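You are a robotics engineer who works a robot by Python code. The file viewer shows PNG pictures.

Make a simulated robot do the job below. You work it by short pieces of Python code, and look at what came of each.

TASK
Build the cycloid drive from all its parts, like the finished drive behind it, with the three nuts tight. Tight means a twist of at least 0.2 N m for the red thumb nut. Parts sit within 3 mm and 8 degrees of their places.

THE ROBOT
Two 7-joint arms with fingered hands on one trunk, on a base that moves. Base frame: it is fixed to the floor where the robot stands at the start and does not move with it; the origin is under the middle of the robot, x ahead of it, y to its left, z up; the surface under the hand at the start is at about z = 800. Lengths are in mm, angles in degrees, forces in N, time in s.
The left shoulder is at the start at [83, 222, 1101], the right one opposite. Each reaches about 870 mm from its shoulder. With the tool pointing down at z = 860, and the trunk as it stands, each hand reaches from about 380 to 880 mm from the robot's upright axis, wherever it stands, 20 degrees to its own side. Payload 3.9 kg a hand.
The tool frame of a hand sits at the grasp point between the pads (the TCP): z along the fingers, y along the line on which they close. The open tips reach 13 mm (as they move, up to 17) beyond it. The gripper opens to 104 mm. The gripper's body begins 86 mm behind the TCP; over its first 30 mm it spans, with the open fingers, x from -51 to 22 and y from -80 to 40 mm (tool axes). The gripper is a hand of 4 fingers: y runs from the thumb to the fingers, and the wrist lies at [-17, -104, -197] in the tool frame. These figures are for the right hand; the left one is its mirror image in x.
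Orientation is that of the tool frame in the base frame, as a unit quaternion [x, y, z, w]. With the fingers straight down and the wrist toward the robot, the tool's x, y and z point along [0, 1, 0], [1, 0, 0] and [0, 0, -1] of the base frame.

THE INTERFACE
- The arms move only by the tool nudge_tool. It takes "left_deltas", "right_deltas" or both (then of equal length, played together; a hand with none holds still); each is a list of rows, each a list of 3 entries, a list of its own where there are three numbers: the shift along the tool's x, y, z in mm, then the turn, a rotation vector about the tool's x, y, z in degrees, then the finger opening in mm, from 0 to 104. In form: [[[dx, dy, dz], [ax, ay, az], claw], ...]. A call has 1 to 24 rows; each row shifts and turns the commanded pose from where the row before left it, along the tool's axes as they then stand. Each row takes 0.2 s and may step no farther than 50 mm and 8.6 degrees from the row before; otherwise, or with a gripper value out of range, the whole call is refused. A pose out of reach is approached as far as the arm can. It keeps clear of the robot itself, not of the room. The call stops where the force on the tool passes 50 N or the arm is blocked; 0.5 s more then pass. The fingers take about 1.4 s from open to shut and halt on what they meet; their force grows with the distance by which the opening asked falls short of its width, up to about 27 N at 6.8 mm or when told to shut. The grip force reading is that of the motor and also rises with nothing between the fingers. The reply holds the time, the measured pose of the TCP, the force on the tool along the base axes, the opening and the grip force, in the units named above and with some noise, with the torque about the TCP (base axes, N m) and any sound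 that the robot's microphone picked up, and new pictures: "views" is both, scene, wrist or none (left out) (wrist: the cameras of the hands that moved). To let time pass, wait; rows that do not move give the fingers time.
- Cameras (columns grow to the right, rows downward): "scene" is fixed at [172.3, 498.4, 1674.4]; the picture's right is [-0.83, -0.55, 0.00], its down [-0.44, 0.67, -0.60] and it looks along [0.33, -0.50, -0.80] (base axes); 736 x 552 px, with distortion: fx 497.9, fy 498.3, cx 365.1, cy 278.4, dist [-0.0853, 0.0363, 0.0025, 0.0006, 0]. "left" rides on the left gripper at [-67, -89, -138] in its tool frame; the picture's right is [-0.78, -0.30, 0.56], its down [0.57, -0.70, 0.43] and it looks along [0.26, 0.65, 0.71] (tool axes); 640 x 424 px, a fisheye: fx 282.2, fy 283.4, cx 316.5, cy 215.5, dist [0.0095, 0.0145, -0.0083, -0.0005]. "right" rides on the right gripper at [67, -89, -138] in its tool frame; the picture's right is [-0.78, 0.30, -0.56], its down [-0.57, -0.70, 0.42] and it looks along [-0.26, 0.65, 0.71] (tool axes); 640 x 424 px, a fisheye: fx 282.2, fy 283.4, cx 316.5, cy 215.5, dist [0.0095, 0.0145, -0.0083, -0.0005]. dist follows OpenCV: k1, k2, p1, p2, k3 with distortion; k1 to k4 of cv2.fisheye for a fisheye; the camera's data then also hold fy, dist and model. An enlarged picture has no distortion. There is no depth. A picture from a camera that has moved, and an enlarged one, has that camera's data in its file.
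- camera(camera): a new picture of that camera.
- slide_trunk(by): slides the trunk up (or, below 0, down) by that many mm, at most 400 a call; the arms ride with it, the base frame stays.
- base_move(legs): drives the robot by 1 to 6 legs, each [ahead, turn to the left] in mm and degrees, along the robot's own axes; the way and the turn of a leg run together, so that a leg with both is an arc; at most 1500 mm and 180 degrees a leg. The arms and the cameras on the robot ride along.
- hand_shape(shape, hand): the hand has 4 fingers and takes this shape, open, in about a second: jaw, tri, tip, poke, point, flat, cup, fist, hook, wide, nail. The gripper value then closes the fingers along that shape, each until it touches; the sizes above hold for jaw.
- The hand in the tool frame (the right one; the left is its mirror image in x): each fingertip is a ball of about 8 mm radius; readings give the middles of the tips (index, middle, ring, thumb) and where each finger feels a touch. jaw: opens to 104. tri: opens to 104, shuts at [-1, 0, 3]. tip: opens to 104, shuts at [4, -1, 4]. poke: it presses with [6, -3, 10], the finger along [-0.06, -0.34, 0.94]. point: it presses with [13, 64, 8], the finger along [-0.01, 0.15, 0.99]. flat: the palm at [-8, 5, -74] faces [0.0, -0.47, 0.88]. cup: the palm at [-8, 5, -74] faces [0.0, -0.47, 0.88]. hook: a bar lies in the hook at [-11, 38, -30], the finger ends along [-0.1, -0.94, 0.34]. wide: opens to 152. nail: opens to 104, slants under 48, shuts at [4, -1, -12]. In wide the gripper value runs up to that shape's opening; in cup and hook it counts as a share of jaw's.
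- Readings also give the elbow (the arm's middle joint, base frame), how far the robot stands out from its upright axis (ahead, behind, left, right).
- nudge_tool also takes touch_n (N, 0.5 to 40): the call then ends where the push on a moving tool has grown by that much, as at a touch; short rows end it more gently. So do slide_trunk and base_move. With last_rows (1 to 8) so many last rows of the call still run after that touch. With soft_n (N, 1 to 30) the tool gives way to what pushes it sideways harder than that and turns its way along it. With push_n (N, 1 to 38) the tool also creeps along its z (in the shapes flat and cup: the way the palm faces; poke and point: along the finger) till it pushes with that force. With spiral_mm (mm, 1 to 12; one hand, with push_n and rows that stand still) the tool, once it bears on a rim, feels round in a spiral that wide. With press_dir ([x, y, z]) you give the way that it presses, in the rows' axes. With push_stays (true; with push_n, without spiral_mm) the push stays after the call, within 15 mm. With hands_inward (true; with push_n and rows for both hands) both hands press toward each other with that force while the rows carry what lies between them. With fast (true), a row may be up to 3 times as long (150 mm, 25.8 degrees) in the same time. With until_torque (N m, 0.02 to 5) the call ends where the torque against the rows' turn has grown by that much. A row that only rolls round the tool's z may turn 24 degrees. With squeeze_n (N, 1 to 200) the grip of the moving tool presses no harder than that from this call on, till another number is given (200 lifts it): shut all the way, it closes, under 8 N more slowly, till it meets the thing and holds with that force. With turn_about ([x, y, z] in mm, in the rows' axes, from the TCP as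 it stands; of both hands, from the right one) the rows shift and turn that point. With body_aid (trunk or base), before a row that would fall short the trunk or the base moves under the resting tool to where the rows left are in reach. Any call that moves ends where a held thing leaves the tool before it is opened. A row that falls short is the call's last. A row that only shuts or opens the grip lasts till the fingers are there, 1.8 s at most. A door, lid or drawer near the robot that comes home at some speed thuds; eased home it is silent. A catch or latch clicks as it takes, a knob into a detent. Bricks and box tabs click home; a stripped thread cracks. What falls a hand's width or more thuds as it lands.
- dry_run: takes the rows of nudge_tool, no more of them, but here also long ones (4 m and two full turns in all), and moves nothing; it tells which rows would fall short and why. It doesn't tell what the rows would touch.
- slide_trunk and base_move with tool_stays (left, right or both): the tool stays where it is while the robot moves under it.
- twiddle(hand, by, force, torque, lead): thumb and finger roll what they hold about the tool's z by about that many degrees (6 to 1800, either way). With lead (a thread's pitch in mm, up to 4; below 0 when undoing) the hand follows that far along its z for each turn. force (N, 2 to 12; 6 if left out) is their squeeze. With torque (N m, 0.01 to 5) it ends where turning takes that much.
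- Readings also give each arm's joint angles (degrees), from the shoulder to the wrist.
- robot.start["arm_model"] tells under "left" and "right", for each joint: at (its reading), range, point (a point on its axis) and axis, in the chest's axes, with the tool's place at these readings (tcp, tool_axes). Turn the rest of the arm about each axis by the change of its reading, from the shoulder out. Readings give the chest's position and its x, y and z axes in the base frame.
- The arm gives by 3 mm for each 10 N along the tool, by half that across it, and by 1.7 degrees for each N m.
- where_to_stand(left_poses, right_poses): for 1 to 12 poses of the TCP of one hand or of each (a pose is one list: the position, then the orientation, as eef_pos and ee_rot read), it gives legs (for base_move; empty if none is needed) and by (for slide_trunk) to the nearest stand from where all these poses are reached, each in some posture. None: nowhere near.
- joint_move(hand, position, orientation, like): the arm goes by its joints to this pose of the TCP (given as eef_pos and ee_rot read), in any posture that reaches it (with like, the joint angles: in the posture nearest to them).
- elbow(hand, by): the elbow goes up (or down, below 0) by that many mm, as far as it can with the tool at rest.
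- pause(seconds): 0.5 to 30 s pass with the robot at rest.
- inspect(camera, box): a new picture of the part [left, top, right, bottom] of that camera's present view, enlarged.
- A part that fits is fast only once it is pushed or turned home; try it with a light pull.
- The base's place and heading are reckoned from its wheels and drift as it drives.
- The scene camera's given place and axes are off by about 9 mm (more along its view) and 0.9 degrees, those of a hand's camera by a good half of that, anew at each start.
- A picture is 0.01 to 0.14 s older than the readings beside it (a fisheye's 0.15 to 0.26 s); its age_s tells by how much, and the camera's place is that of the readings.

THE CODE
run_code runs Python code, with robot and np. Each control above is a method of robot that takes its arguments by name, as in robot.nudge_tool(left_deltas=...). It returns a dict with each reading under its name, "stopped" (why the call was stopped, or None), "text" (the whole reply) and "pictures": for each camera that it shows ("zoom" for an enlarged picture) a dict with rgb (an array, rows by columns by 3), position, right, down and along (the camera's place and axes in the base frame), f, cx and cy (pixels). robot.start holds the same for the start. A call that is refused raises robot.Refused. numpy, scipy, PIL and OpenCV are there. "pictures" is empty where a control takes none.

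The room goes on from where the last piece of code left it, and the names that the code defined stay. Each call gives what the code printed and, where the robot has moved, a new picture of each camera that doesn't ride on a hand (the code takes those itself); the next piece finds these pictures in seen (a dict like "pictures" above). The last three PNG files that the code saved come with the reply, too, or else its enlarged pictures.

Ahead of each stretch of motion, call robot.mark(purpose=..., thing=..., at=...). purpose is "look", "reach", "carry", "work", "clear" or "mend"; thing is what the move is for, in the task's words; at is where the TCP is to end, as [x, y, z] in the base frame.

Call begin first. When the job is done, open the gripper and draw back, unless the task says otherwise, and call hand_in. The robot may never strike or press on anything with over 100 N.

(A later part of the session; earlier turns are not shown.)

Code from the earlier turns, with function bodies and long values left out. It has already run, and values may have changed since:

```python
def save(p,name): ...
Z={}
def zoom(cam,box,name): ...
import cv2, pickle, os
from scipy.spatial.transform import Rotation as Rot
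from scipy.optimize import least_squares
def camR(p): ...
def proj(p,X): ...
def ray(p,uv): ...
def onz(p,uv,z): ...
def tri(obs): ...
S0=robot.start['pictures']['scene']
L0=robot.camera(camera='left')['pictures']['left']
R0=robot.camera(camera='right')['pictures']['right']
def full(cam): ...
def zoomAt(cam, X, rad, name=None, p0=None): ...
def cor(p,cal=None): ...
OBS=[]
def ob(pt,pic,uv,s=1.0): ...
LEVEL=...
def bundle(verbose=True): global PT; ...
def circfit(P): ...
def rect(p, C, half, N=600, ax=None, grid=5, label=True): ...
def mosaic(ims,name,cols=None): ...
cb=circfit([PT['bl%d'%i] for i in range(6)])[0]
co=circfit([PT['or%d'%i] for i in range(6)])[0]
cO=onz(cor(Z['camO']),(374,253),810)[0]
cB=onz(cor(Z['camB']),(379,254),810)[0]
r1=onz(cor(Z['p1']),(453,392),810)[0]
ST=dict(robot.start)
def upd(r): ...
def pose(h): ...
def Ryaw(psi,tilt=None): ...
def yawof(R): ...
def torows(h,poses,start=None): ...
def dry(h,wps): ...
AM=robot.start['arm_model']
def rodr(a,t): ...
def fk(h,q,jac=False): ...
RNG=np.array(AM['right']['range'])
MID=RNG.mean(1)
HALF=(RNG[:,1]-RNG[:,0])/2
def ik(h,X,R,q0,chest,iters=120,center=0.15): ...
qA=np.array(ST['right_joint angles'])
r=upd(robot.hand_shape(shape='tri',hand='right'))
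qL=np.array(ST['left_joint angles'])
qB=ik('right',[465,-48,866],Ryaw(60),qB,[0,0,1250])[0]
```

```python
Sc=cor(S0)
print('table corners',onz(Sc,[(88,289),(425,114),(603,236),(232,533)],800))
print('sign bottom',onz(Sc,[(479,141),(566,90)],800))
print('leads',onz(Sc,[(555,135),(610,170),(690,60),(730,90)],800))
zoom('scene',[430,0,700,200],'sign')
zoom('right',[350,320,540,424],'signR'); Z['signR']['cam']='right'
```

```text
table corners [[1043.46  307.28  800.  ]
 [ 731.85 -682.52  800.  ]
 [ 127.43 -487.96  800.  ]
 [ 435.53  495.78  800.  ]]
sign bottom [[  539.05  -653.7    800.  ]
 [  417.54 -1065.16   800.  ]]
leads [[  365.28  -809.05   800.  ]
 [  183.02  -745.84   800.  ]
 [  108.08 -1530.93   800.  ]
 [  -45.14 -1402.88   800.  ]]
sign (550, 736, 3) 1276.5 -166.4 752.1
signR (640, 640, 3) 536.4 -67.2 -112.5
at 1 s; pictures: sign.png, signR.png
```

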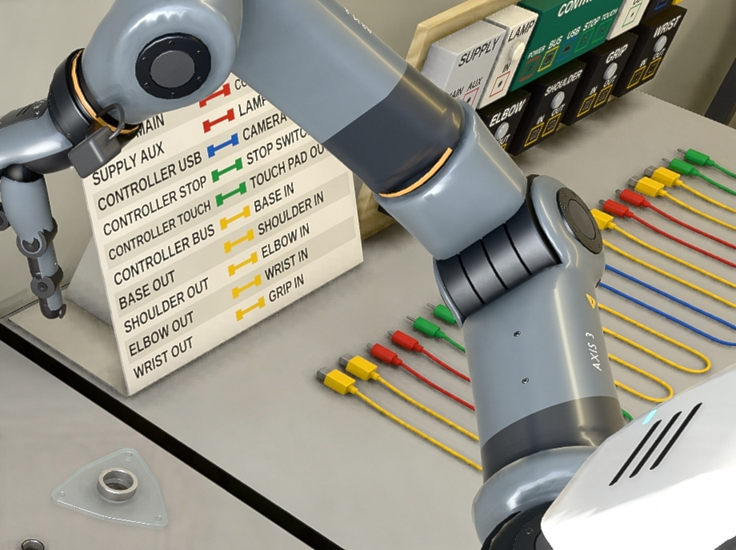

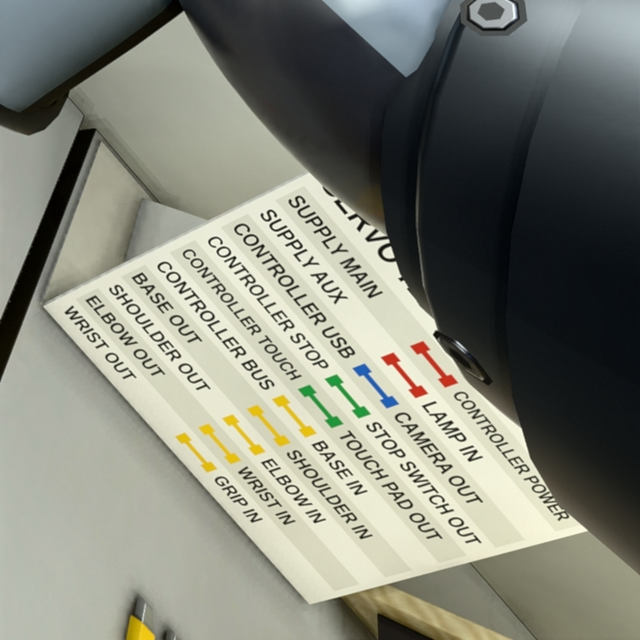

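```python
ch=[0.5,-0.7,1298]
def track(h,q,X0,R0_,X1,R1,ch0,ch1,n=10):
    out=[]
    for s in np.linspace(0,1,n+1)[1:]:
        R=R0_*Rot.from_rotvec((R0_.inv()*R1).as_rotvec()*s)
        q,e,mg,el=ik(h,np.array(X0)+(np.array(X1)-X0)*s,R,q,np.array(ch0)+(np.array(ch1)-ch0)*s,20,0.02); out.append((q,e,mg,el))
    return out
pR,RR=pose('right'); pL,RL=pose('left')
qA2=track('right',qA,pR,RR,pR,RR,[0,0,1098],ch)[-1]; print(qA2)
qL2=track('left',qL,pL,RL,pL,RL,[0,0,1098],ch)[-1]; print(qL2)
for y in [80,110]:
  for e0 in [qB,qB+[0,30,0,0,0,0,0]]:
    qg,e,mg,el=ik('right',[355,-441,900],Ryaw(y),e0,ch); print(y,qg,e,mg,el)
    for q0 in [qA,qA2[0]]:
        for s in np.linspace(0,1,7):
            x,Rt,P=fk('right',q0+(qg-q0)*s); print('   ',(x+ch).round(),Rt[:,2],(P[5]+ch).round(),(P[3]+ch).round())
        print()
```

```text
(array([  44.07,   90.54,  -34.44,  111.63, -104.43,   64.67, -142.08]), np.float64(1.5033225112225159e-13), np.float64(29.91669187391082), array([ 171.12, -498.05, 1332.44]))
(array([  9.37,  46.61,  -8.5 , 127.53,  33.24, -86.74,  33.97]), np.float64(1.55235822330642e-13), np.float64(16.470256967629382), array([ 144.12,  426.97, 1104.38]))
80 [-23.33  73.68   4.91 104.15 109.89 -69.97 -85.9 ] 3.560429291524669e-13 39.85474353745026 [  27.06 -501.14 1221.95]
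    [ 543. -269. 1348.] [ 0.  0. -1.] [ 439. -286. 1544.] [ 215. -476. 1368.]
    [ 528. -148. 1381.] [-0.13  0.73 -0.67] [ 451. -318. 1504.] [ 208. -485. 1329.]
    [ 563. -170. 1482.] [-0.05  0.98  0.19] [ 468. -371. 1454.] [ 189. -493. 1292.]
    [ 659. -336. 1471.] [0.46 0.47 0.75] [ 479. -434. 1382.] [ 160. -500. 1260.]
    [ 690. -506. 1268.] [ 0.9  -0.26  0.35] [ 468. -492. 1286.] [ 121. -504. 1236.]
    [ 567. -540. 1011.] [ 0.68 -0.47 -0.56] [ 425. -532. 1184.] [  76. -504. 1223.]
    [ 355. -441.  900.] [ 0.  0. -1.] [ 353. -547. 1097.] [  27. -501. 1222.]

    [ 544. -269. 1147.] [ 0. -0. -1.] [ 439. -285. 1343.] [ 171. -498. 1332.]
    [ 534. -146. 1218.] [-0.06  0.78 -0.63] [ 440. -304. 1345.] [ 163. -502. 1306.]
    [ 593. -177. 1332.] [0.22 0.96 0.16] [ 450. -349. 1336.] [ 148. -505. 1281.]
    [ 669. -344. 1328.] [0.73 0.41 0.55] [ 458. -412. 1301.] [ 126. -507. 1258.]
    [ 656. -507. 1167.] [ 0.94 -0.31  0.13] [ 447. -477. 1239.] [  97. -507. 1240.]
    [ 525. -536.  973.] [ 0.6  -0.48 -0.64] [ 410. -524. 1164.] [  64. -505. 1227.]
    [ 355. -441.  900.] [ 0.  0. -1.] [ 353. -547. 1097.] [  27. -501. 1222.]

80 [-23.37  75.64   3.73 104.02 111.72 -68.42 -86.53] 3.314444803909434e-13 39.98246046346223 [  30.12 -503.71 1230.33]
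    [ 543. -269. 1348.] [ 0.  0. -1.] [ 439. -286. 1544.] [ 215. -476. 1368.]
    [ 527. -150. 1380.] [-0.13  0.73 -0.67] [ 451. -319. 1504.] [ 207. -485. 1330.]
    [ 562. -171. 1479.] [-0.05  0.98  0.18] [ 468. -372. 1454.] [ 187. -494. 1294.]
    [ 659. -335. 1469.] [0.47 0.48 0.74] [ 479. -436. 1382.] [ 158. -501. 1264.]
    [ 691. -505. 1268.] [ 0.9  -0.25  0.35] [ 468. -494. 1286.] [ 120. -505. 1242.]
    [ 567. -540. 1011.] [ 0.69 -0.47 -0.56] [ 425. -533. 1184.] [  77. -506. 1230.]
    [ 355. -441.  900.] [ 0.  0. -1.] [ 353. -547. 1097.] [  30. -504. 1230.]

    [ 544. -269. 1147.] [ 0. -0. -1.] [ 439. -285. 1343.] [ 171. -498. 1332.]
    [ 533. -147. 1217.] [-0.06  0.78 -0.63] [ 440. -305. 1345.] [ 162. -502. 1308.]
    [ 592. -178. 1329.] [0.22 0.96 0.15] [ 450. -351. 1335.] [ 147. -505. 1284.]
    [ 668. -344. 1325.] [0.73 0.42 0.54] [ 458. -414. 1300.] [ 125. -508. 1263.]
    [ 656. -506. 1164.] [ 0.95 -0.3   0.13] [ 447. -478. 1239.] [  97. -508. 1246.]
    [ 524. -536.  972.] [ 0.6  -0.48 -0.64] [ 410. -525. 1164.] [  65. -507. 1235.]
    [ 355. -441.  900.] [ 0.  0. -1.] [ 353. -547. 1097.] [  30. -504. 1230.]

110 [  -3.64   82.01  -17.07   98.14  115.54  -80.79 -109.39] 2.5965345367789616e-13 34.20796983806399 [  89.14 -509.32 1247.8 ]
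    [ 543. -269. 1348.] [ 0.  0. -1.] [ 439. -286. 1544.] [ 215. -476. 1368.]
    [ 536. -151. 1387.] [-0.1   0.71 -0.7 ] [ 454. -318. 1510.] [ 207. -484. 1339.]
    [ 583. -173. 1488.] [0.   0.99 0.1 ] [ 477. -369. 1466.] [ 193. -492. 1312.]
    [ 687. -338. 1471.] [0.51 0.56 0.65] [ 497. -428. 1397.] [ 173. -498. 1289.]
    [ 716. -506. 1260.] [ 0.94 -0.14  0.3 ] [ 498. -484. 1302.] [ 149. -504. 1270.]
    [ 578. -538. 1002.] [ 0.72 -0.39 -0.57] [ 467. -521. 1195.] [ 120. -507. 1256.]
    [ 355. -441.  900.] [-0.  0. -1.] [ 406. -533. 1097.] [  89. -509. 1248.]

    [ 544. -269. 1147.] [ 0. -0. -1.] [ 439. -285. 1343.] [ 171. -498. 1332.]
    [ 543. -152. 1220.] [-0.04  0.75 -0.66] [ 445. -306. 1348.] [ 165. -501. 1315.]
    [ 613. -188. 1331.] [0.26 0.96 0.07] [ 461. -351. 1341.] [ 155. -504. 1299.]
    [ 693. -356. 1321.] [0.76 0.48 0.44] [ 477. -412. 1308.] [ 142. -506. 1283.]
    [ 674. -517. 1155.] [ 0.98 -0.21  0.06] [ 476. -473. 1247.] [ 127. -508. 1269.]
    [ 532. -541.  964.] [ 0.63 -0.42 -0.66] [ 451. -516. 1170.] [ 109. -509. 1257.]
    [ 355. -441.  900.] [-0.  0. -1.] [ 406. -533. 1097.] [  89. -509. 1248.]

110 [  -1.72   84.13  -20.48   98.08  117.7   -79.04 -110.28] 4.991879214336781e-13 35.96231327232579 [  93.91 -510.55 1257.42]
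    [ 543. -269. 1348.] [ 0.  0. -1.] [ 439. -286. 1544.] [ 215. -476. 1368.]
    [ 535. -152. 1385.] [-0.1   0.71 -0.7 ] [ 454. -318. 1510.] [ 206. -484. 1340.]
    [ 582. -173. 1485.] [-0.01  1.    0.09] [ 477. -369. 1466.] [ 192. -492. 1316.]
    [ 688. -335. 1469.] [0.51 0.58 0.64] [ 498. -429. 1397.] [ 172. -499. 1294.]
    [ 717. -503. 1259.] [ 0.95 -0.12  0.29] [ 499. -484. 1302.] [ 149. -504. 1277.]
    [ 579. -538. 1002.] [ 0.73 -0.39 -0.57] [ 468. -522. 1195.] [ 123. -508. 1264.]
    [ 355. -441.  900.] [-0.  0. -1.] [ 406. -533. 1097.] [  94. -511. 1257.]

    [ 544. -269. 1147.] [ 0. -0. -1.] [ 439. -285. 1343.] [ 171. -498. 1332.]
    [ 542. -153. 1218.] [-0.04  0.75 -0.66] [ 445. -307. 1348.] [ 164. -501. 1317.]
    [ 612. -188. 1327.] [0.25 0.97 0.05] [ 462. -352. 1341.] [ 154. -504. 1302.]
    [ 693. -355. 1316.] [0.76 0.49 0.42] [ 478. -413. 1308.] [ 143. -506. 1289.]
    [ 674. -515. 1152.] [ 0.98 -0.19  0.05] [ 477. -474. 1247.] [ 128. -508. 1276.]
    [ 532. -541.  963.] [ 0.63 -0.41 -0.66] [ 451. -517. 1170.] [ 112. -510. 1266.]
    [ 355. -441.  900.] [-0.  0. -1.] [ 406. -533. 1097.] [  94. -511. 1257.]
at 1 s; pictures: none, as the robot has not moved
```

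```python
def swing(h,q0,q1,ch,n=13):
    xs=[fk(h,q0+(q1-q0)*s) for s in np.linspace(0,1,n)]
    P=np.array([x[0] for x in xs])+ch; a,b=P[0],P[-1]
    d=[np.linalg.norm(p-(a+(b-a)*np.clip((p-a)@(b-a)/max((b-a)@(b-a),1),0,1))) for p in P]
    return max(d),P[:,2].min(),max(np.degrees(np.arccos(-x[1][2,2])) for x in xs),P
for X,y in [([400,-400,950],0),([400,-400,950],20),([400,-400,920],30),([380,-420,900],20),([440,-440,920],0),([440,-440,900],15),([380,-400,900],0)]:
    t=track('right',qA2[0],pR,RR,np.array(X,float),Ryaw(y),ch,ch,12); q0,e,mg,el=t[-1]
    for X2,y2 in [([355,-441,890],110),([355,-441,900],60)]:
        qg=ik('right',X2,Ryaw(y2),qB,ch)[0]
        print(X,y,q0.round(),round(e,1),'->',y2,qg.round(),np.array(swing('right',q0,qg,ch)[:3]).round())
r=robot.dry_run(right_deltas=torows('right',[([400,-400,950],Ryaw(0),40)])); print(r.keys())
```

```text
code20:6: RuntimeWarning: invalid value encountered in arccos
  return max(d),P[:,2].min(),max(np.degrees(np.arccos(-x[1][2,2])) for x in xs),P
[400, -400, 950] 0 [  15.  116.  -53.  120. -124.   14. -126.] 0.0 -> 110 [  -3.   81.  -19.   97.  115.  -80. -110.] [315. 890.  nan]
[400, -400, 950] 0 [  15.  116.  -53.  120. -124.   14. -126.] 0.0 -> 60 [-34.  71.  12. 110. 105. -58. -69.] [274. 900.  nan]
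[400, -400, 950] 20 [ 137.  147. -147.  109.  -84.   41. -172.] 280.5 -> 110 [  -3.   81.  -19.   97.  115.  -80. -110.] [339. 890.  95.]
[400, -400, 950] 20 [ 137.  147. -147.  109.  -84.   41. -172.] 280.5 -> 60 [-34.  71.  12. 110. 105. -58. -69.] [288. 900. 101.]
[400, -400, 920] 30 [ 145.  147. -147.  104.  -80.   48. -172.] 365.3 -> 110 [  -3.   81.  -19.   97.  115.  -80. -110.] [335. 890. 100.]
[400, -400, 920] 30 [ 145.  147. -147.  104.  -80.   48. -172.] 365.3 -> 60 [-34.  71.  12. 110. 105. -58. -69.] [289. 900. 105.]
[380, -420, 900] 20 [ 137.  147. -147.  106.  -81.   40. -172.] 337.2 -> 110 [  -3.   81.  -19.   97.  115.  -80. -110.] [334. 890.  96.]
[380, -420, 900] 20 [ 137.  147. -147.  106.  -81.   40. -172.] 337.2 -> 60 [-34.  71.  12. 110. 105. -58. -69.] [289. 900. 102.]
[440, -440, 920] 0 [  17.  106.  -58.  104.  -98.   10. -159.] 0.0 -> 110 [  -3.   81.  -19.   97.  115.  -80. -110.] [274. 883.  nan]
[440, -440, 920] 0 [  17.  106.  -58.  104.  -98.   10. -159.] 0.0 -> 60 [-34.  71.  12. 110. 105. -58. -69.] [236. 893.  nan]
[440, -440, 900] 15 [ -26.   71.    4.   94.  -94.   35. -172.] 192.5 -> 110 [  -3.   81.  -19.   97.  115.  -80. -110.] [280. 877.  94.]
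[440, -440, 900] 15 [ -26.   71.    4.   94.  -94.   35. -172.] 192.5 -> 60 [-34.  71.  12. 110. 105. -58. -69.] [278. 899. 105.]
[380, -400, 900] 0 [   8.  110.  -50.  121. -148.   17. -106.] 0.0 -> 110 [  -3.   81.  -19.   97.  115.  -80. -110.] [341. 888.  nan]
[380, -400, 900] 0 [   8.  110.  -50.  121. -148.   17. -106.] 0.0 -> 60 [-34.  71.  12. 110. 105. -58. -69.] [305. 900.  nan]
dict_keys(['stopped', 'text', 'every row is in reach', 'right fingertips at the last pose, as now bent (base frame)', 'pictures'])
at 1 s; pictures: scene
```

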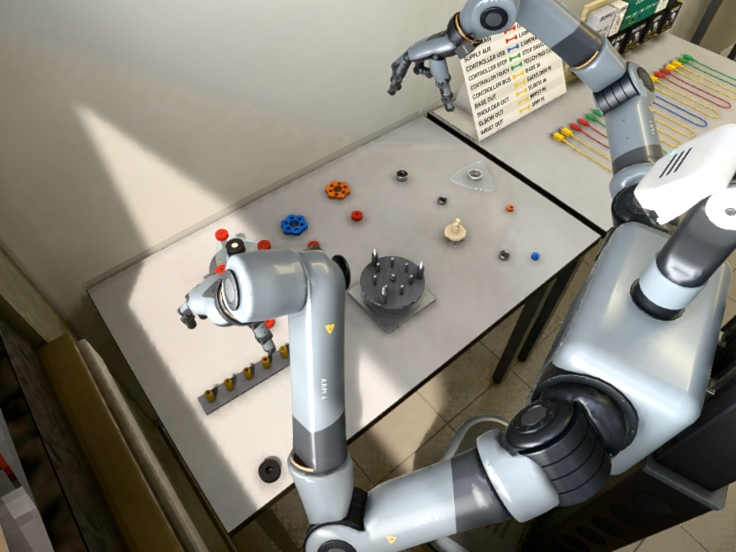

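```python
TIPS={}
def rec(r):
    upd(r)
    for h in ('left','right'):
        if h+'_fingertips' in r: TIPS.setdefault((h,r[h+'_shape']),[]).append((r[h+'_width'],np.array(r[h+'_fingertips'])))
    return r
def brief(h,r=None):
    p,R=pose(h); m=R.as_matrix()
    print(f"t={ST['t']} {h} pos",p,'yaw %.2f'%yawof(R),'z-axis',(m[:,2]*57.3).round(2)[:2],'w',ST[h+'_width'],'gf',ST[h+'_grasp_force'],'F',ST[h+'_wrist_force'],'M',ST[h+'_moment'],'stop:',ST['stopped'])
    print('   tips',ST[h+'_fingertips'],'q',ST[h+'_joint angles'],'chest',ST['chest position'][2])
    if r is not None:
        extra={k:v for k,v in r.items() if k not in robot.start and k!='pictures'}
        if extra: print('   ',extra)
from scipy.interpolate import PchipInterpolator
def path(h,wps,step=40,astep=7.5,nmin=2,start=None,w0=None):
    # wps: (pos, yaw or rotation, width); smooth path with eased ends
    p0,R0_=start or pose(h); P=[p0]+[np.array(w[0],float) for w in wps]
    Rs=[R0_]+[Ryaw(w[1]) if np.isscalar(w[1]) else w[1] for w in wps]
    W=[wps[0][2] if w0 is None else w0]+[w[2] for w in wps]
    L=[max(np.linalg.norm(P[i+1]-P[i])/step,np.degrees((Rs[i].inv()*Rs[i+1]).magnitude())/astep,0.05) for i in range(len(wps))]
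    s=np.r_[0,np.cumsum(L)]; fp=PchipInterpolator(s,np.array(P)) if len(s)>2 else (lambda t:P[0]+(P[1]-P[0])*t/s[-1])
    def at(t):
        i=min(np.searchsorted(s,t,side='right')-1,len(wps)-1); u=(t-s[i])/(s[i+1]-s[i])
        return np.array(fp(t)),Rs[i]*Rot.from_rotvec((Rs[i].inv()*Rs[i+1]).as_rotvec()*u),float(np.clip(W[i]+(W[i+1]-W[i])*u,0,152))
    n=max(nmin,int(np.ceil(s[-1]))+1)
    while True:
        v=np.minimum(1,np.minimum(np.arange(1,n+1),np.arange(n,0,-1))/2.5); ts=np.cumsum(v)/v.sum()*s[-1]
        rows=torows(h,[at(min(t,s[-1])) for t in ts],(p0,R0_))
        if max(np.linalg.norm(r[0]) for r in rows)<min(49.5,step*1.25) and max(np.linalg.norm(r[1]) for r in rows)<8.5: return rows
        n+=1
def go(h,wps,check=True,quiet=False,step=40,astep=7.5,nmin=2,w0=None,hold=0,**kw):
    rows=path(h,wps,step,astep,nmin,w0=w0)
    rows+=[[[0,0,0],[0,0,0],rows[-1][2]]]*hold
    if check:
        for cut in [rows] if len(rows)<=24 else [torows(h,[(w[0],Ryaw(w[1]) if np.isscalar(w[1]) else w[1],w[2]) for w in wps])]:
            d=robot.dry_run(**{h+'_deltas':cut})
            if 'fall short' in d['text']: print('DRY:',d['text']); return None
    for i in range(0,len(rows),24):
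        r=rec(robot.nudge_tool(**{h+'_deltas':rows[i:i+24]},**kw))
        if r['stopped']: break
    if not quiet: brief(h,r)
    return r
robot.mark(purpose='reach',thing='orange cam',at=[440,-410,970])
r=rec(robot.slide_trunk(by=200,tool_stays='both')); brief('right',r); brief('left')
r=go('right',[([440,-410,970],0,34)],w0=103)
```

```text
t=4.4 right pos [ 544.2 -268.4 1144.7] yaw -0.08 z-axis [0. 0.] w 103.6 gf 0.1 F [0.1, 0.0, 0.1] M [0.01, -0.02, 0.02] stop: None
   tips [[12.5, 58.3, 3.1], [-10.9, 59.9, 3.9], [-30.2, -7.5, -54.0], [-0.9, -60.1, 0.4]] q [43.5, 90.4, -33.8, 111.5, -104.4, 64.8, -142.4] chest 1298.0
t=4.4 left pos [ 536.2  285.1 1064.8] yaw 0.00 z-axis [-0.16  0.16] w 103.5 gf 0.1 F [-0.2, 0.5, -0.3] M [0.01, 0.01, 0.0] stop: None
   tips [[-12.5, 59.1, 2.9], [11.3, 60.8, 4.1], [34.0, 59.9, 0.3], [0.0, -60.3, 0.8]] q [9.7, 42.3, -7.3, 127.0, 30.8, -88.9, 31.2] chest 1298.0
t=6.4 right pos [ 439.  -411.2  971.4] yaw 0.00 z-axis [-0.08  0.08] w 35.7 gf 7.5 F [0.8, -0.2, -0.1] M [0.04, 0.0, 0.01] stop: None
   tips [[8.8, 23.8, 3.8], [-11.1, 23.6, 2.8], [-30.4, -7.4, -55.3], [0.6, -22.8, 2.0]] q [13.1, 114.0, -48.9, 112.9, -99.3, 14.4, -151.5] chest 1297.9
    {"right joints allow a turn about the tool's z of": [0.0, 0.0]}
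at 6 s; pictures: scene
```

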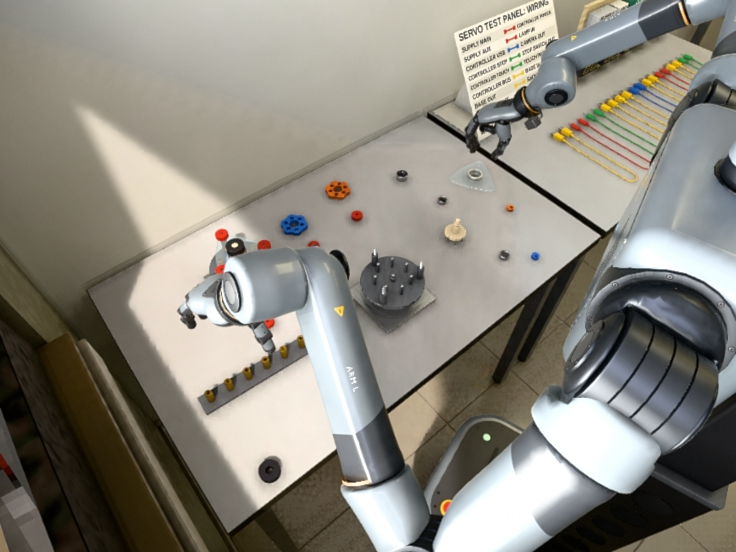

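```python
def fullc(cam):
    p=full(cam); p['cam']=cam; return p
R1=fullc('right'); save(R1,'r.png')
ph=zoomAt('scene',[439,-411,1010],75,'handR'); 
mosaic([rect(ph,[439+0,-411+9,1010],70,700,ax=([1,0,0],[0,0,-1]),grid=10)],'m1')
print(R1['position']-ST['right_eef_pos'])
```

```text
[-91.1  65.8 136.2]
at 6 s; pictures: r.png, handR.png, m1.png
```

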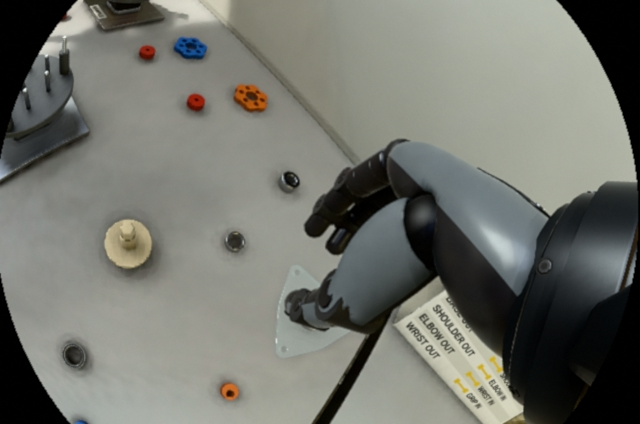

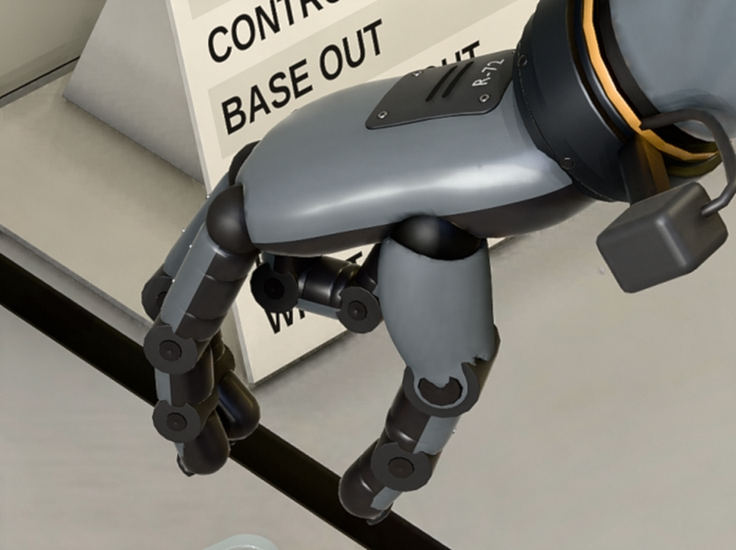

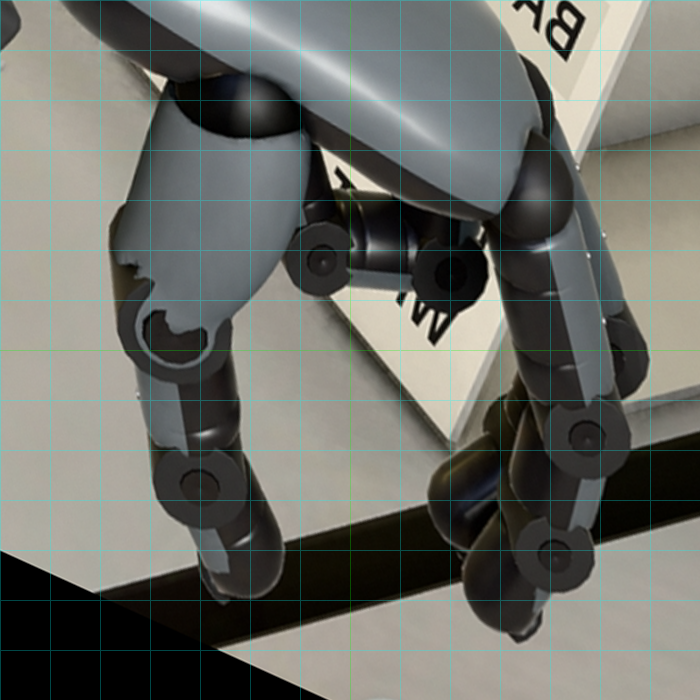

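```python
from scipy.ndimage import map_coordinates, gaussian_filter1d, gaussian_filter
def sample(p,X):
    uv=proj(cor(p),X); im=p['rgb'].astype(np.float32); H,W=im.shape[:2]
    v=np.stack([map_coordinates(im[...,k],[uv[:,1],uv[:,0]],order=1,mode='nearest') for k in range(3)],-1)
    return v,(uv[:,0]>1)&(uv[:,0]<W-2)&(uv[:,1]>1)&(uv[:,1]<H-2)
def fitc(p,C,r,search=(2,1,0.6),arcs=None,mode='edge',fixr=False,n=72,B=None):
    # circle in the plane through C (level unless B gives two axes); mode: edge, up (brighter outward), down, dark (dark line), bright
    C=np.array(C,float); B=np.array([[1.,0,0],[0,1.,0]]) if B is None else np.array(B)
    th=np.radians(np.arange(n)*360/n)
    if arcs: th=np.concatenate([np.radians(np.arange(a,b,360/n)) for a,b in arcs])
    d2=np.c_[np.cos(th),np.sin(th)]; D=d2@B
    for s in search:
        t=np.arange(-s-0.6,s+0.6,0.05); X=C+(D[:,None,:]*(r+t)[None,:,None])
        v,ok=sample(p,X.reshape(-1,3)); v=v.reshape(len(th),len(t),3); ok=ok.reshape(len(th),len(t)).all(1)
        if mode in('edge','up','down'):
            g=gaussian_filter1d(v,4,axis=1,order=1); g=np.linalg.norm(g,axis=2) if mode=='edge' else g.mean(2)*(1 if mode=='up' else -1)
        else:
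            g=gaussian_filter1d(v.mean(2),7,axis=1,order=2)*(1 if mode=='dark' else -1)
        g[:,np.abs(t)>s]=-1e9; k=g.argmax(1); w=g.max(1); w=np.clip(w/np.median(w[ok]),0,1.3)*ok
        P=d2*(r+t[k])[:,None]
        f=lambda x:(np.linalg.norm(P-x[:2],axis=1)-(r if fixr else x[2]))*w
        so=least_squares(f,[0,0,r],loss='cauchy',f_scale=0.12); C=C+so.x[:2]@B
        if not fixr: r=so.x[2]
    e=np.abs(so.fun[ok]); return C,r,float(np.median(e))
def over(p,C,circs,half,N=400,grid=0):
    im=rect(p,C,half,N,grid=grid).copy(); C=np.array(C,float); q=cor(p); s=N/2/half
    for c,r in circs:
        th=np.linspace(0,2*np.pi,49); X=np.array(c)+np.c_[np.cos(th),np.sin(th),0*th]*r
        X=onz(q,proj(q,X),C[2])-C
        for x in X: cv2.circle(im,(int(round((N-1)/2-x[1]*s)),int(round((N-1)/2-x[0]*s))),1,(0,255,0),-1)
    return im
def obc(name,p,C,r,s=None,**kw):
    c,rr,e=fitc(p,C,r,**kw); q=cor(p); uv=proj(q,c)[0]
    dist=np.linalg.norm(c-q['position']); sig=s or max(0.6,0.1*p['f']/dist)
    OBS[:]=[o for o in OBS if not(o[0]==name and o[1] is p)]; ob(name,p,uv,sig)
    print(name,p['cam'],c,'r %.2f e %.2f'%(rr,e)); return c,rr
PT['ring1']=r1.copy(); PT['ring1'][2]=810.3; PT['ring2'][2]=810.3; PT['camO']=cO; PT['camB']=cB
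ims=[]
for n,r_,mode,rad in [('ring1',10.6,'dark',22),('ring2',10.6,'dark',22),('camO',9,'edge',18),('brg',14,'up',26),('nutA',3,'up',24),('fl',7,None,36)]:
    p=zoomAt('right',PT[n],rad,p0=R1); Z[n+'_R1']=p
    ims.append(rect(p,PT[n],rad*0.8,400,grid=5))
mosaic(ims,'m1',3)
```

```text
at 6 s; pictures: m1.png
```

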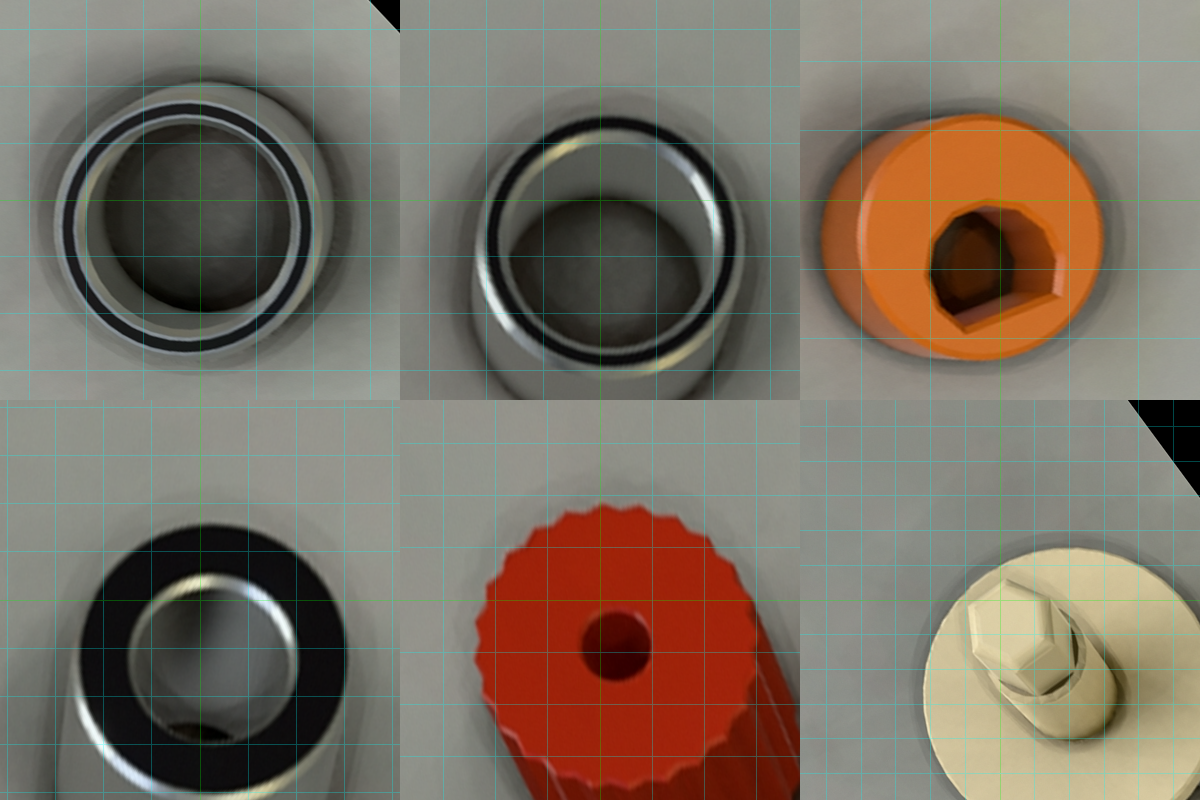

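```python
r=rec(robot.pause(seconds=0.5)); brief('right',r)
R1b=fullc('right'); print(R1['position'],R1b['position'],R1['age_s'],R1b['age_s'],(camR(R1)@camR(R1b).T*57.3))
p=zoomAt('right',PT['ring1'],22,p0=R1b)
for q in [Z['ring1_R1'],p]: print(fitc(q,PT['ring1']+[-2.3,1.2,0],10.4,mode='dark'))
```

```text
t=6.9 right pos [ 439.2 -411.1  971.6] yaw -0.08 z-axis [0. 0.] w 33.5 gf 0.0 F [-0.7, 0.2, 0.2] M [0.01, -0.03, -0.01] stop: None
   tips [[9.0, 24.8, 4.6], [-10.9, 25.6, 4.5], [-31.0, -6.9, -53.9], [-0.2, -25.1, 2.6]] q [13.2, 114.0, -48.8, 112.9, -99.4, 14.5, -151.4] chest 1297.9
    {'left_mean force': [-0.09, 0.33, 0.15], 'right_mean force': [-0.04, -0.19, 0.59]}
[ 347.9 -345.4 1107.6] [ 348.3 -345.2 1107.8] 0.218 0.197 [[57.3   0.01  0.  ]
 [-0.   57.31  0.06]
 [-0.01 -0.06 57.31]]
(array([ 303.43, -288.57,  810.3 ]), np.float64(10.470657279855391), 0.000623617242892715)
(array([ 303.72, -287.97,  810.3 ]), np.float64(10.487953331381888), 0.0023160526431765605)
at 7 s; pictures: scene, 088_zoom.png
```

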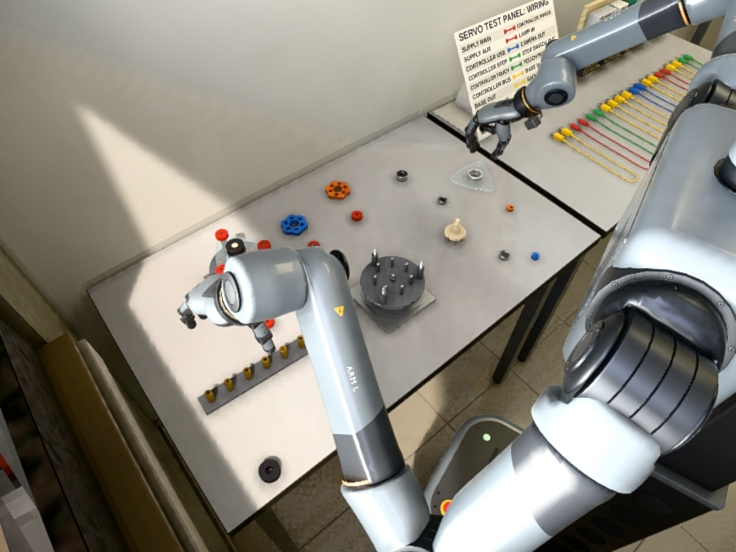

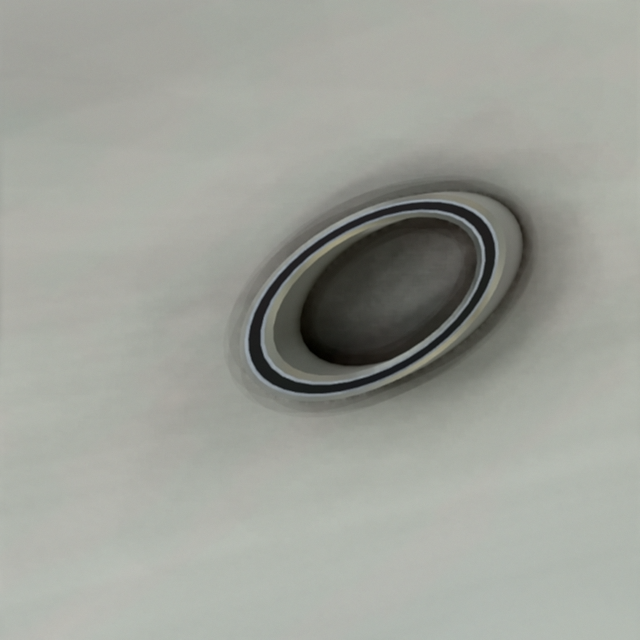

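```python
CAMLOG=[('right',robot.start['right_eef_pos'],robot.start['right_ee_rot'],R0),('left',robot.start['left_eef_pos'],robot.start['left_ee_rot'],L0)]
def logcam(p):
    h=p['cam']; CAMLOG.append((h,ST[h+'_eef_pos'],ST[h+'_ee_rot'],p))
logcam(R1b); L1=fullc('left'); logcam(L1)
def showlog():
  for h,x,q,p in CAMLOG:
    R=Rot.from_quat(q).as_matrix(); print(h,x,(p['position']-np.array(x))@R,(camR(p)@R*57.3).ravel().round(2))
showlog()
OBS[:]=[o for o in OBS if o[0] not in('ring2','brg')]
ims=[]
for n,r_,mode,rad,off,sp,arcs in [('ring1',10.5,'dark',22,[-2.3,1.2,0],'ring1S',None),('ring2',10.5,'dark',22,[-3.5,-1,0],'ring2S',None),('camO',8.8,'edge',18,[-2.6,1.3,0],'camO',[(180,360)]),('brg',13.9,'up',26,[-6,-1.3,0],'brgS',None)]:
    c,rr=obc(n,Z[sp],PT[n],r_,mode=mode,arcs=arcs); ims.append(over(Z[sp],c,[(c,rr)],16,300))
    p=zoomAt('right',PT[n]+off,rad,p0=R1b); Z[n+'_R1']=p
    c,rr=obc(n,p,PT[n]+off,r_,mode=mode,arcs=arcs); ims.append(over(p,c,[(c,rr)],16,300))
c,rr=obc('ring2',Z['ringR'],PT['ring2'],10.5,mode='dark')
for n in ['nutA','nutB']:
    p=zoomAt('right',PT[n],24,p0=R1b); c,rr=obc(n,p,PT[n]+[-4.5,-1.5,0],3.3,mode='up',search=(2,1,.6)); ims.append(over(p,c,[(c,rr)],16,300))
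for g,cc in [('or',co),('bl',cb)]:
    p=zoomAt('right',[*cc,805],48,p0=R1b); cs=[]
    for i in range(6): cs.append(obc(f'{g}{i}',p,PT[f'{g}{i}']+[-5,-2,0],4.9,mode='up',search=(3,2,1,.6)))
    ims.append(over(p,[*cc,810.3],cs,40,300))
mosaic(ims,'m1',4)
```

```text
right [543.7, -268.6, 1146.6] [  64.87  -90.39 -137.  ] [-44.39  17.03 -31.97 -32.91 -40.1   24.33 -15.14  37.22  40.85]
left [534.4, 285.6, 1066.2] [ -66.41  -89.29 -138.54] [-44.58 -16.91  31.79  32.72 -40.14  24.53  15.03  37.23  40.88]
right [439.2, -411.1, 971.6] [  65.77  -90.99 -136.2 ] [-44.43  17.05 -31.92 -32.87 -40.16  24.31 -15.13  37.15  40.92]
left [534.7, 285.4, 1065.8] [ -66.21  -89.19 -138.74] [-44.58 -16.91  31.79  32.72 -40.14  24.53  15.03  37.23  40.88]
ring1 scene [ 305.54 -289.08  810.3 ] r 10.55 e 0.04
ring1 right [ 303.71 -288.01  810.3 ] r 10.50 e 0.00
ring2 scene [ 511.04 -370.77  810.3 ] r 10.56 e 0.05
ring2 right [ 507.97 -369.92  810.3 ] r 10.48 e 0.05
camO scene [ 355.38 -441.42  810.  ] r 8.89 e 0.04
camO right [ 353.09 -439.7   810.  ] r 8.89 e 0.00
brg scene [ 640.65 -388.97  818.47] r 14.13 e 0.04
brg right [ 635.95 -390.39  818.47] r 14.00 e 0.02
ring2 right [ 511.04 -369.87  810.3 ] r 10.51 e 0.00
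nutA right [ 654.14 -203.19  815.73] r 3.33 e 0.04
nutB right [682.69 -66.21 815.71] r 3.32 e 0.04
or0 right [ 768.56 -257.67  810.27] r 4.82 e 0.05
or1 right [ 757.12 -273.84  810.27] r 4.81 e 0.05
or2 right [ 737.41 -272.1   810.26] r 4.83 e 0.05
or3 right [ 729.13 -254.14  810.26] r 4.84 e 0.04
or4 right [ 740.56 -237.94  810.27] r 4.82 e 0.04
or5 right [ 760.29 -239.7   810.27] r 4.81 e 0.05
bl0 right [ 782.82 -110.02  810.3 ] r 4.79 e 0.05
bl1 right [ 764.86 -118.42  810.27] r 4.80 e 0.05
bl2 right [ 748.6  -107.07  810.28] r 4.80 e 0.05
bl3 right [750.37 -87.29 810.29] r 4.81 e 0.05
bl4 right [768.37 -78.86 810.29] r 4.81 e 0.07
bl5 right [784.57 -90.24 810.29] r 4.80 e 0.05
at 7 s; pictures: m1.png
```

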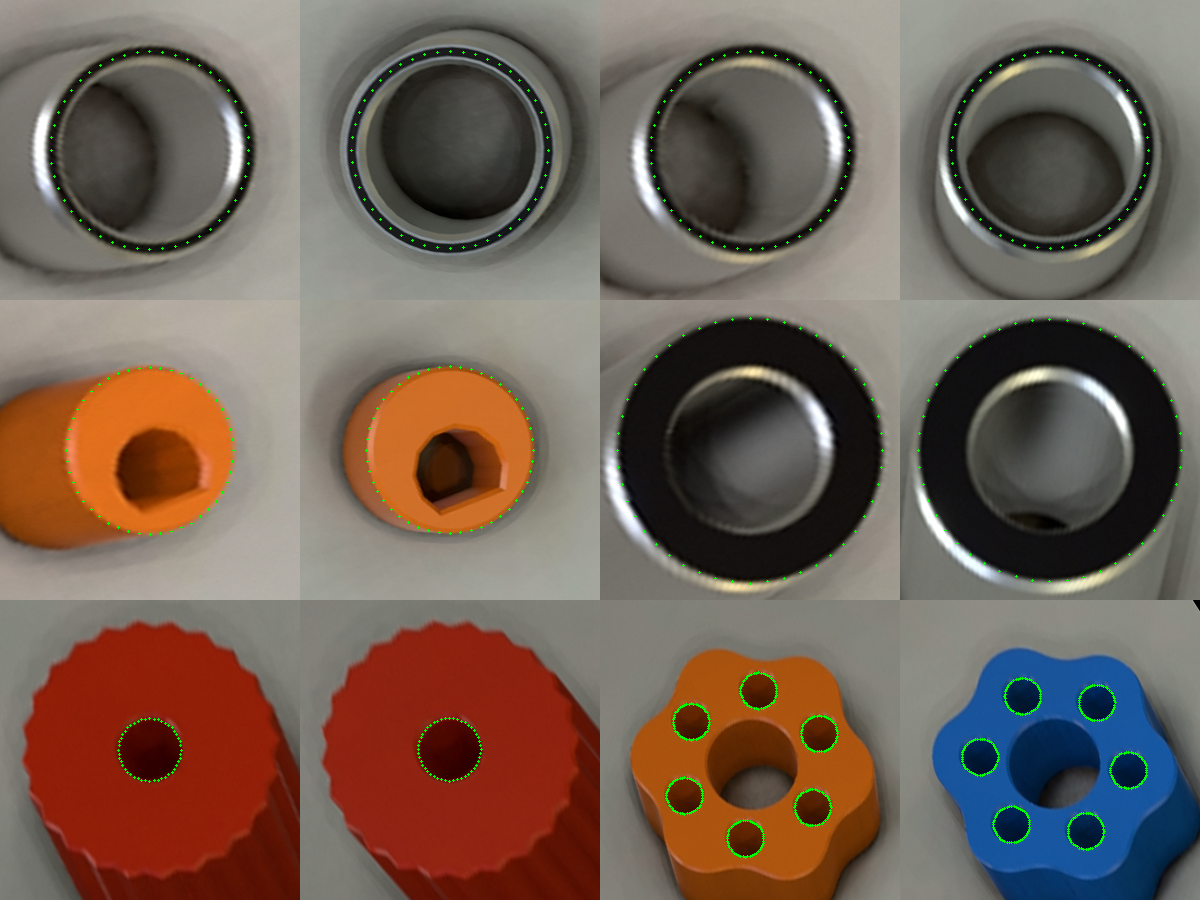

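```python
LEVEL.append(['ring1','ring2'])
bundle(False)
for n in ['camO','ring1','ring2','brg','nutA','or0','bl0','pin0','stud0','rol0','fl']: print(n,PT[n])
print(circfit([PT['pin%d'%i] for i in range(7)]),np.linalg.norm(PT['rol0']-PT['rol6'])/6)
q0=np.array(ST['right_joint angles'])
for X,y,tl in [([380,-420,960],90,None),([380,-420,960],60,None),([400,-420,960],30,None),([420,-420,960],30,None),([420,-420,960],45,None)]:
    qg,e,mg,el=ik('right',X,Ryaw(y,tl),np.r_[q0[:4],110,-15,-70],ch,center=0.0); s=swing('right',q0,qg,ch); print(X,y,qg.round(),round(e,1),np.array(s[:3]).round(),s[3][[3,6,9]].round().tolist())
```

```text
cost 29.056551163468384 n 298
{'scene': array([ -8.63,   1.04, -13.34,  -0.69,  -0.62,  -0.64]), 'left': array([ 3.97, -1.38,  0.98, -0.33, -0.69,  0.12]), 'right': array([-0.83,  0.2 , -1.31,  0.45,  0.15, -0.29])}
sd [2.37 2.29 2.38 0.06 0.05 0.07 2.41 2.18 2.16 0.16 0.13 0.07 2.15 2.31 2.22 0.05 0.1  0.05]
[('rol0', 'left', [-2.1, 1.3])]
camO [ 350.42 -442.91  807.19]
ring1 [ 301.74 -288.95  807.63]
ring2 [ 507.75 -373.57  807.52]
brg [ 639.29 -395.77  813.38]
nutA [ 657.12 -206.1   812.71]
or0 [ 772.27 -262.24  807.2 ]
bl0 [ 787.83 -113.12  807.26]
pin0 [485.45 -80.73 883.19]
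stud0 [519.91 -67.01 906.58]
rol0 [624.17 343.27 836.15]
fl [ 426.2  -277.27  860.08]
(array([464.61, -49.05]), np.float64(38.12859947552703)) 40.09519136866235
[380, -420, 960] 90 [  26.  104.  -53.  106.  141.  -60. -101.] 0.0 [272. 952.  84.] [[568.0, -373.0, 1103.0], [613.0, -537.0, 1140.0], [501.0, -602.0, 1012.0]]
[380, -420, 960] 60 [ 26. 114. -60. 114. 150. -37. -86.] 0.0 [233. 956.  84.] [[544.0, -362.0, 1088.0], [592.0, -503.0, 1123.0], [491.0, -574.0, 1013.0]]
[400, -420, 960] 30 [ 15. 119. -53. 126. 130. -10. -41.] 0.0 [184. 960.  85.] [[509.0, -332.0, 1064.0], [566.0, -413.0, 1106.0], [511.0, -490.0, 1030.0]]
[420, -420, 960] 30 [ 12. 115. -49. 124. 121. -12. -33.] 0.0 [189. 960.  86.] [[512.0, -331.0, 1064.0], [572.0, -409.0, 1107.0], [525.0, -485.0, 1033.0]]
[420, -420, 960] 45 [ 19. 111. -51. 115. 141. -26. -64.] 0.0 [227. 960.  87.] [[538.0, -348.0, 1083.0], [598.0, -466.0, 1126.0], [526.0, -543.0, 1028.0]]
at 7 s; pictures: none, as the robot has not moved
```

```python
robot.mark(purpose='reach',thing='orange cam',at=[400,-420,950])
qg=ik('right',[400,-420,950],Ryaw(33),np.r_[q0[:4],110,-15,-70],ch,center=0.0)[0]; print(qg,swing('right',q0,qg,ch)[:3])
try:
    r=rec(robot.joint_move(hand='right',position=[400,-420,950],orientation=Ryaw(33).as_quat().tolist(),like=qg.round(1).tolist())); brief('right',r)
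except robot.Refused as e: print('refused',e)
```

```text
[ 16.39 116.09 -54.42 123.3  133.9  -12.74 -48.74] (np.float64(187.62348165974075), np.float64(949.9999999999998), np.float64(85.18779488072839))
t=12.1 right pos [ 400.9 -419.7  949.1] yaw 33.03 z-axis [-0.11 -0.2 ] w 33.5 gf 0.1 F [0.1, -0.7, -1.2] M [-0.01, 0.02, -0.03] stop: None
   tips [[9.0, 24.8, 4.6], [-10.9, 25.6, 4.5], [-31.0, -6.9, -53.9], [0.7, -25.9, 3.0]] q [23.1, 116.0, -61.2, 124.0, 130.6, -13.1, -46.3] chest 1298.1
at 12 s; pictures: scene
```

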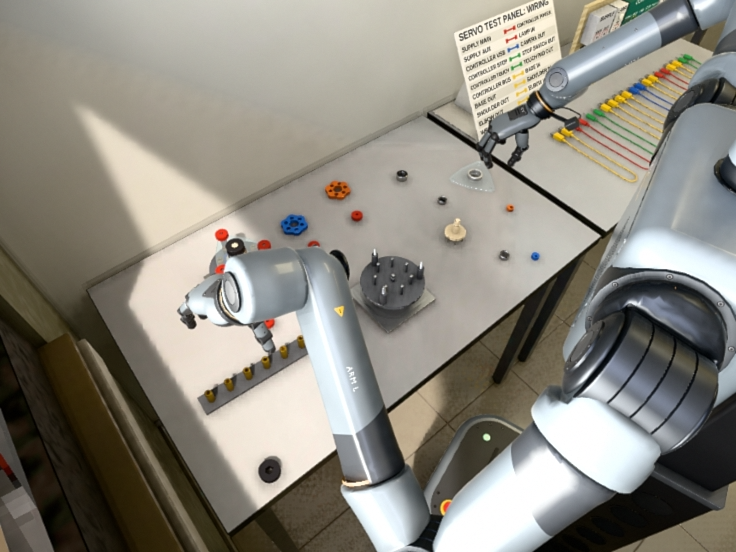

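```python
FEAT={'ring1':(10.5,'dark',18,None),'ring2':(10.5,'dark',18,None),'brg':(14,'up',22,None),'nutA':(3.3,'up',20,None),'nutB':(3.3,'up',20,None),'nutC':(3.3,'up',20,None),'camO':(8.85,'edge',15,'far'),'camB':(8.85,'edge',15,'far')}
def snap(cam,settle=True):
    if settle: rec(robot.pause(seconds=0.5))
    p=fullc(cam)
    if cam!='scene': logcam(p)
    return p
def fararc(p,C,half=85):
    d=np.array(C)-cor(p)['position']; a=np.degrees(np.arctan2(d[1],d[0])); return [(a-half,a+half)]
def visible(p0,X,maxang=56):
    q=cor(p0); d=np.array(X)-q['position']; d/=np.linalg.norm(d); uv=proj(q,X)[0]; H,W=p0['rgb'].shape[:2]
    return np.degrees(np.arccos(d@q['along']))<maxang and 8<uv[0]<W-8 and 8<uv[1]<H-8
def zat(p0,X,rad,name=None):
    return zoomAt(p0['cam'],X,rad,name,p0=cor(p0))
def observe(p0,names,out='m1'):
    ims=[]
    for n in names:
        if n in('or','bl'):
            cc=np.mean([PT[f'{n}{i}'] for i in range(6)],0)
            if not visible(p0,cc): continue
            p=zat(p0,cc,40); cs=[obc(f'{n}{i}',p,PT[f'{n}{i}'],4.8,mode='up',search=(3,2,1,.6)) for i in range(6)]
            ims.append(over(p,cc,cs,40,300)); continue
        if n=='pins':
            cc=np.mean([PT[f'pin{i}'] for i in range(7)],0)
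            if not visible(p0,cc): continue
            p=zat(p0,cc,50); Z['pins_last']=p; ims.append(rect(p,cc,50,300,grid=0)); continue
        if not visible(p0,PT[n]): continue
        r_,mode,rad,arcs=FEAT[n]; p=zat(p0,PT[n],rad); Z[n+'_last']=p
        c,rr=obc(n,p,PT[n],r_,mode=mode,arcs=fararc(p,PT[n]) if arcs else None,search=(2.5,1.5,1,.6)); ims.append(over(p,c,[(c,rr)],16,300))
    if ims: mosaic(ims,out,min(4,len(ims)))
PT['camB']=onz(cor(Z['camB']),(379,254),PT['camO'][2])[0]
obc('camB',Z['camB'],PT['camB'],8.85,arcs=fararc(Z['camB'],PT['camB']))
R2=snap('right'); save(R2,'r.png')
observe(R2,['ring1','ring2','brg','nutA','nutB','camO','camB','or','bl','pins'])
showlog()
```

```text
camB scene [ 239.27 -326.79  807.19] r 8.98 e 0.00
ring1 right [ 300.74 -288.94  807.63] r 10.59 e 0.00
ring2 right [ 505.96 -373.46  807.52] r 10.56 e 0.05
brg right [ 639.81 -394.1   813.38] r 14.07 e 0.17
nutA right [ 654.32 -206.77  812.71] r 3.30 e 0.05
nutB right [684.   -69.09 812.73] r 3.28 e 0.08
camO right [ 349.27 -442.74  807.19] r 8.98 e 0.00
camB right [ 238.32 -326.71  807.19] r 8.99 e 0.00
or0 right [ 768.72 -262.69  807.2 ] r 4.76 e 0.10
or1 right [ 757.09 -278.86  807.21] r 4.79 e 0.07
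or2 right [ 737.35 -276.89  807.21] r 4.81 e 0.09
or3 right [ 729.14 -258.73  807.22] r 4.82 e 0.09
or4 right [ 740.71 -242.56  807.25] r 4.79 e 0.07
or5 right [ 760.6  -244.47  807.17] r 4.79 e 0.09
bl0 right [ 783.95 -114.21  807.26] r 4.81 e 0.13
bl1 right [ 766.04 -122.44  807.23] r 4.71 e 0.15
bl2 right [ 749.82 -110.82  807.24] r 4.79 e 0.10
bl3 right [751.75 -90.91 807.27] r 4.78 e 0.14
bl4 right [769.81 -82.6  807.24] r 4.74 e 0.13
bl5 right [785.96 -94.29 807.25] r 4.69 e 0.17
right [543.7, -268.6, 1146.6] [  64.87  -90.39 -137.  ] [-44.39  17.03 -31.97 -32.91 -40.1   24.33 -15.14  37.22  40.85]
left [534.4, 285.6, 1066.2] [ -66.41  -89.29 -138.54] [-44.58 -16.91  31.79  32.72 -40.14  24.53  15.03  37.23  40.88]
right [439.2, -411.1, 971.6] [  65.77  -90.99 -136.2 ] [-44.43  17.05 -31.92 -32.87 -40.16  24.31 -15.13  37.15  40.92]
left [534.7, 285.4, 1065.8] [ -66.21  -89.19 -138.74] [-44.58 -16.91  31.79  32.72 -40.14  24.53  15.03  37.23  40.88]
right [400.9, -419.8, 949.0] [  66.81  -90.87 -137.71] [-44.53  17.01 -31.8  -32.75 -40.24  24.34 -15.12  37.08  40.99]
at 13 s; pictures: scene, r.png, m1.png
```

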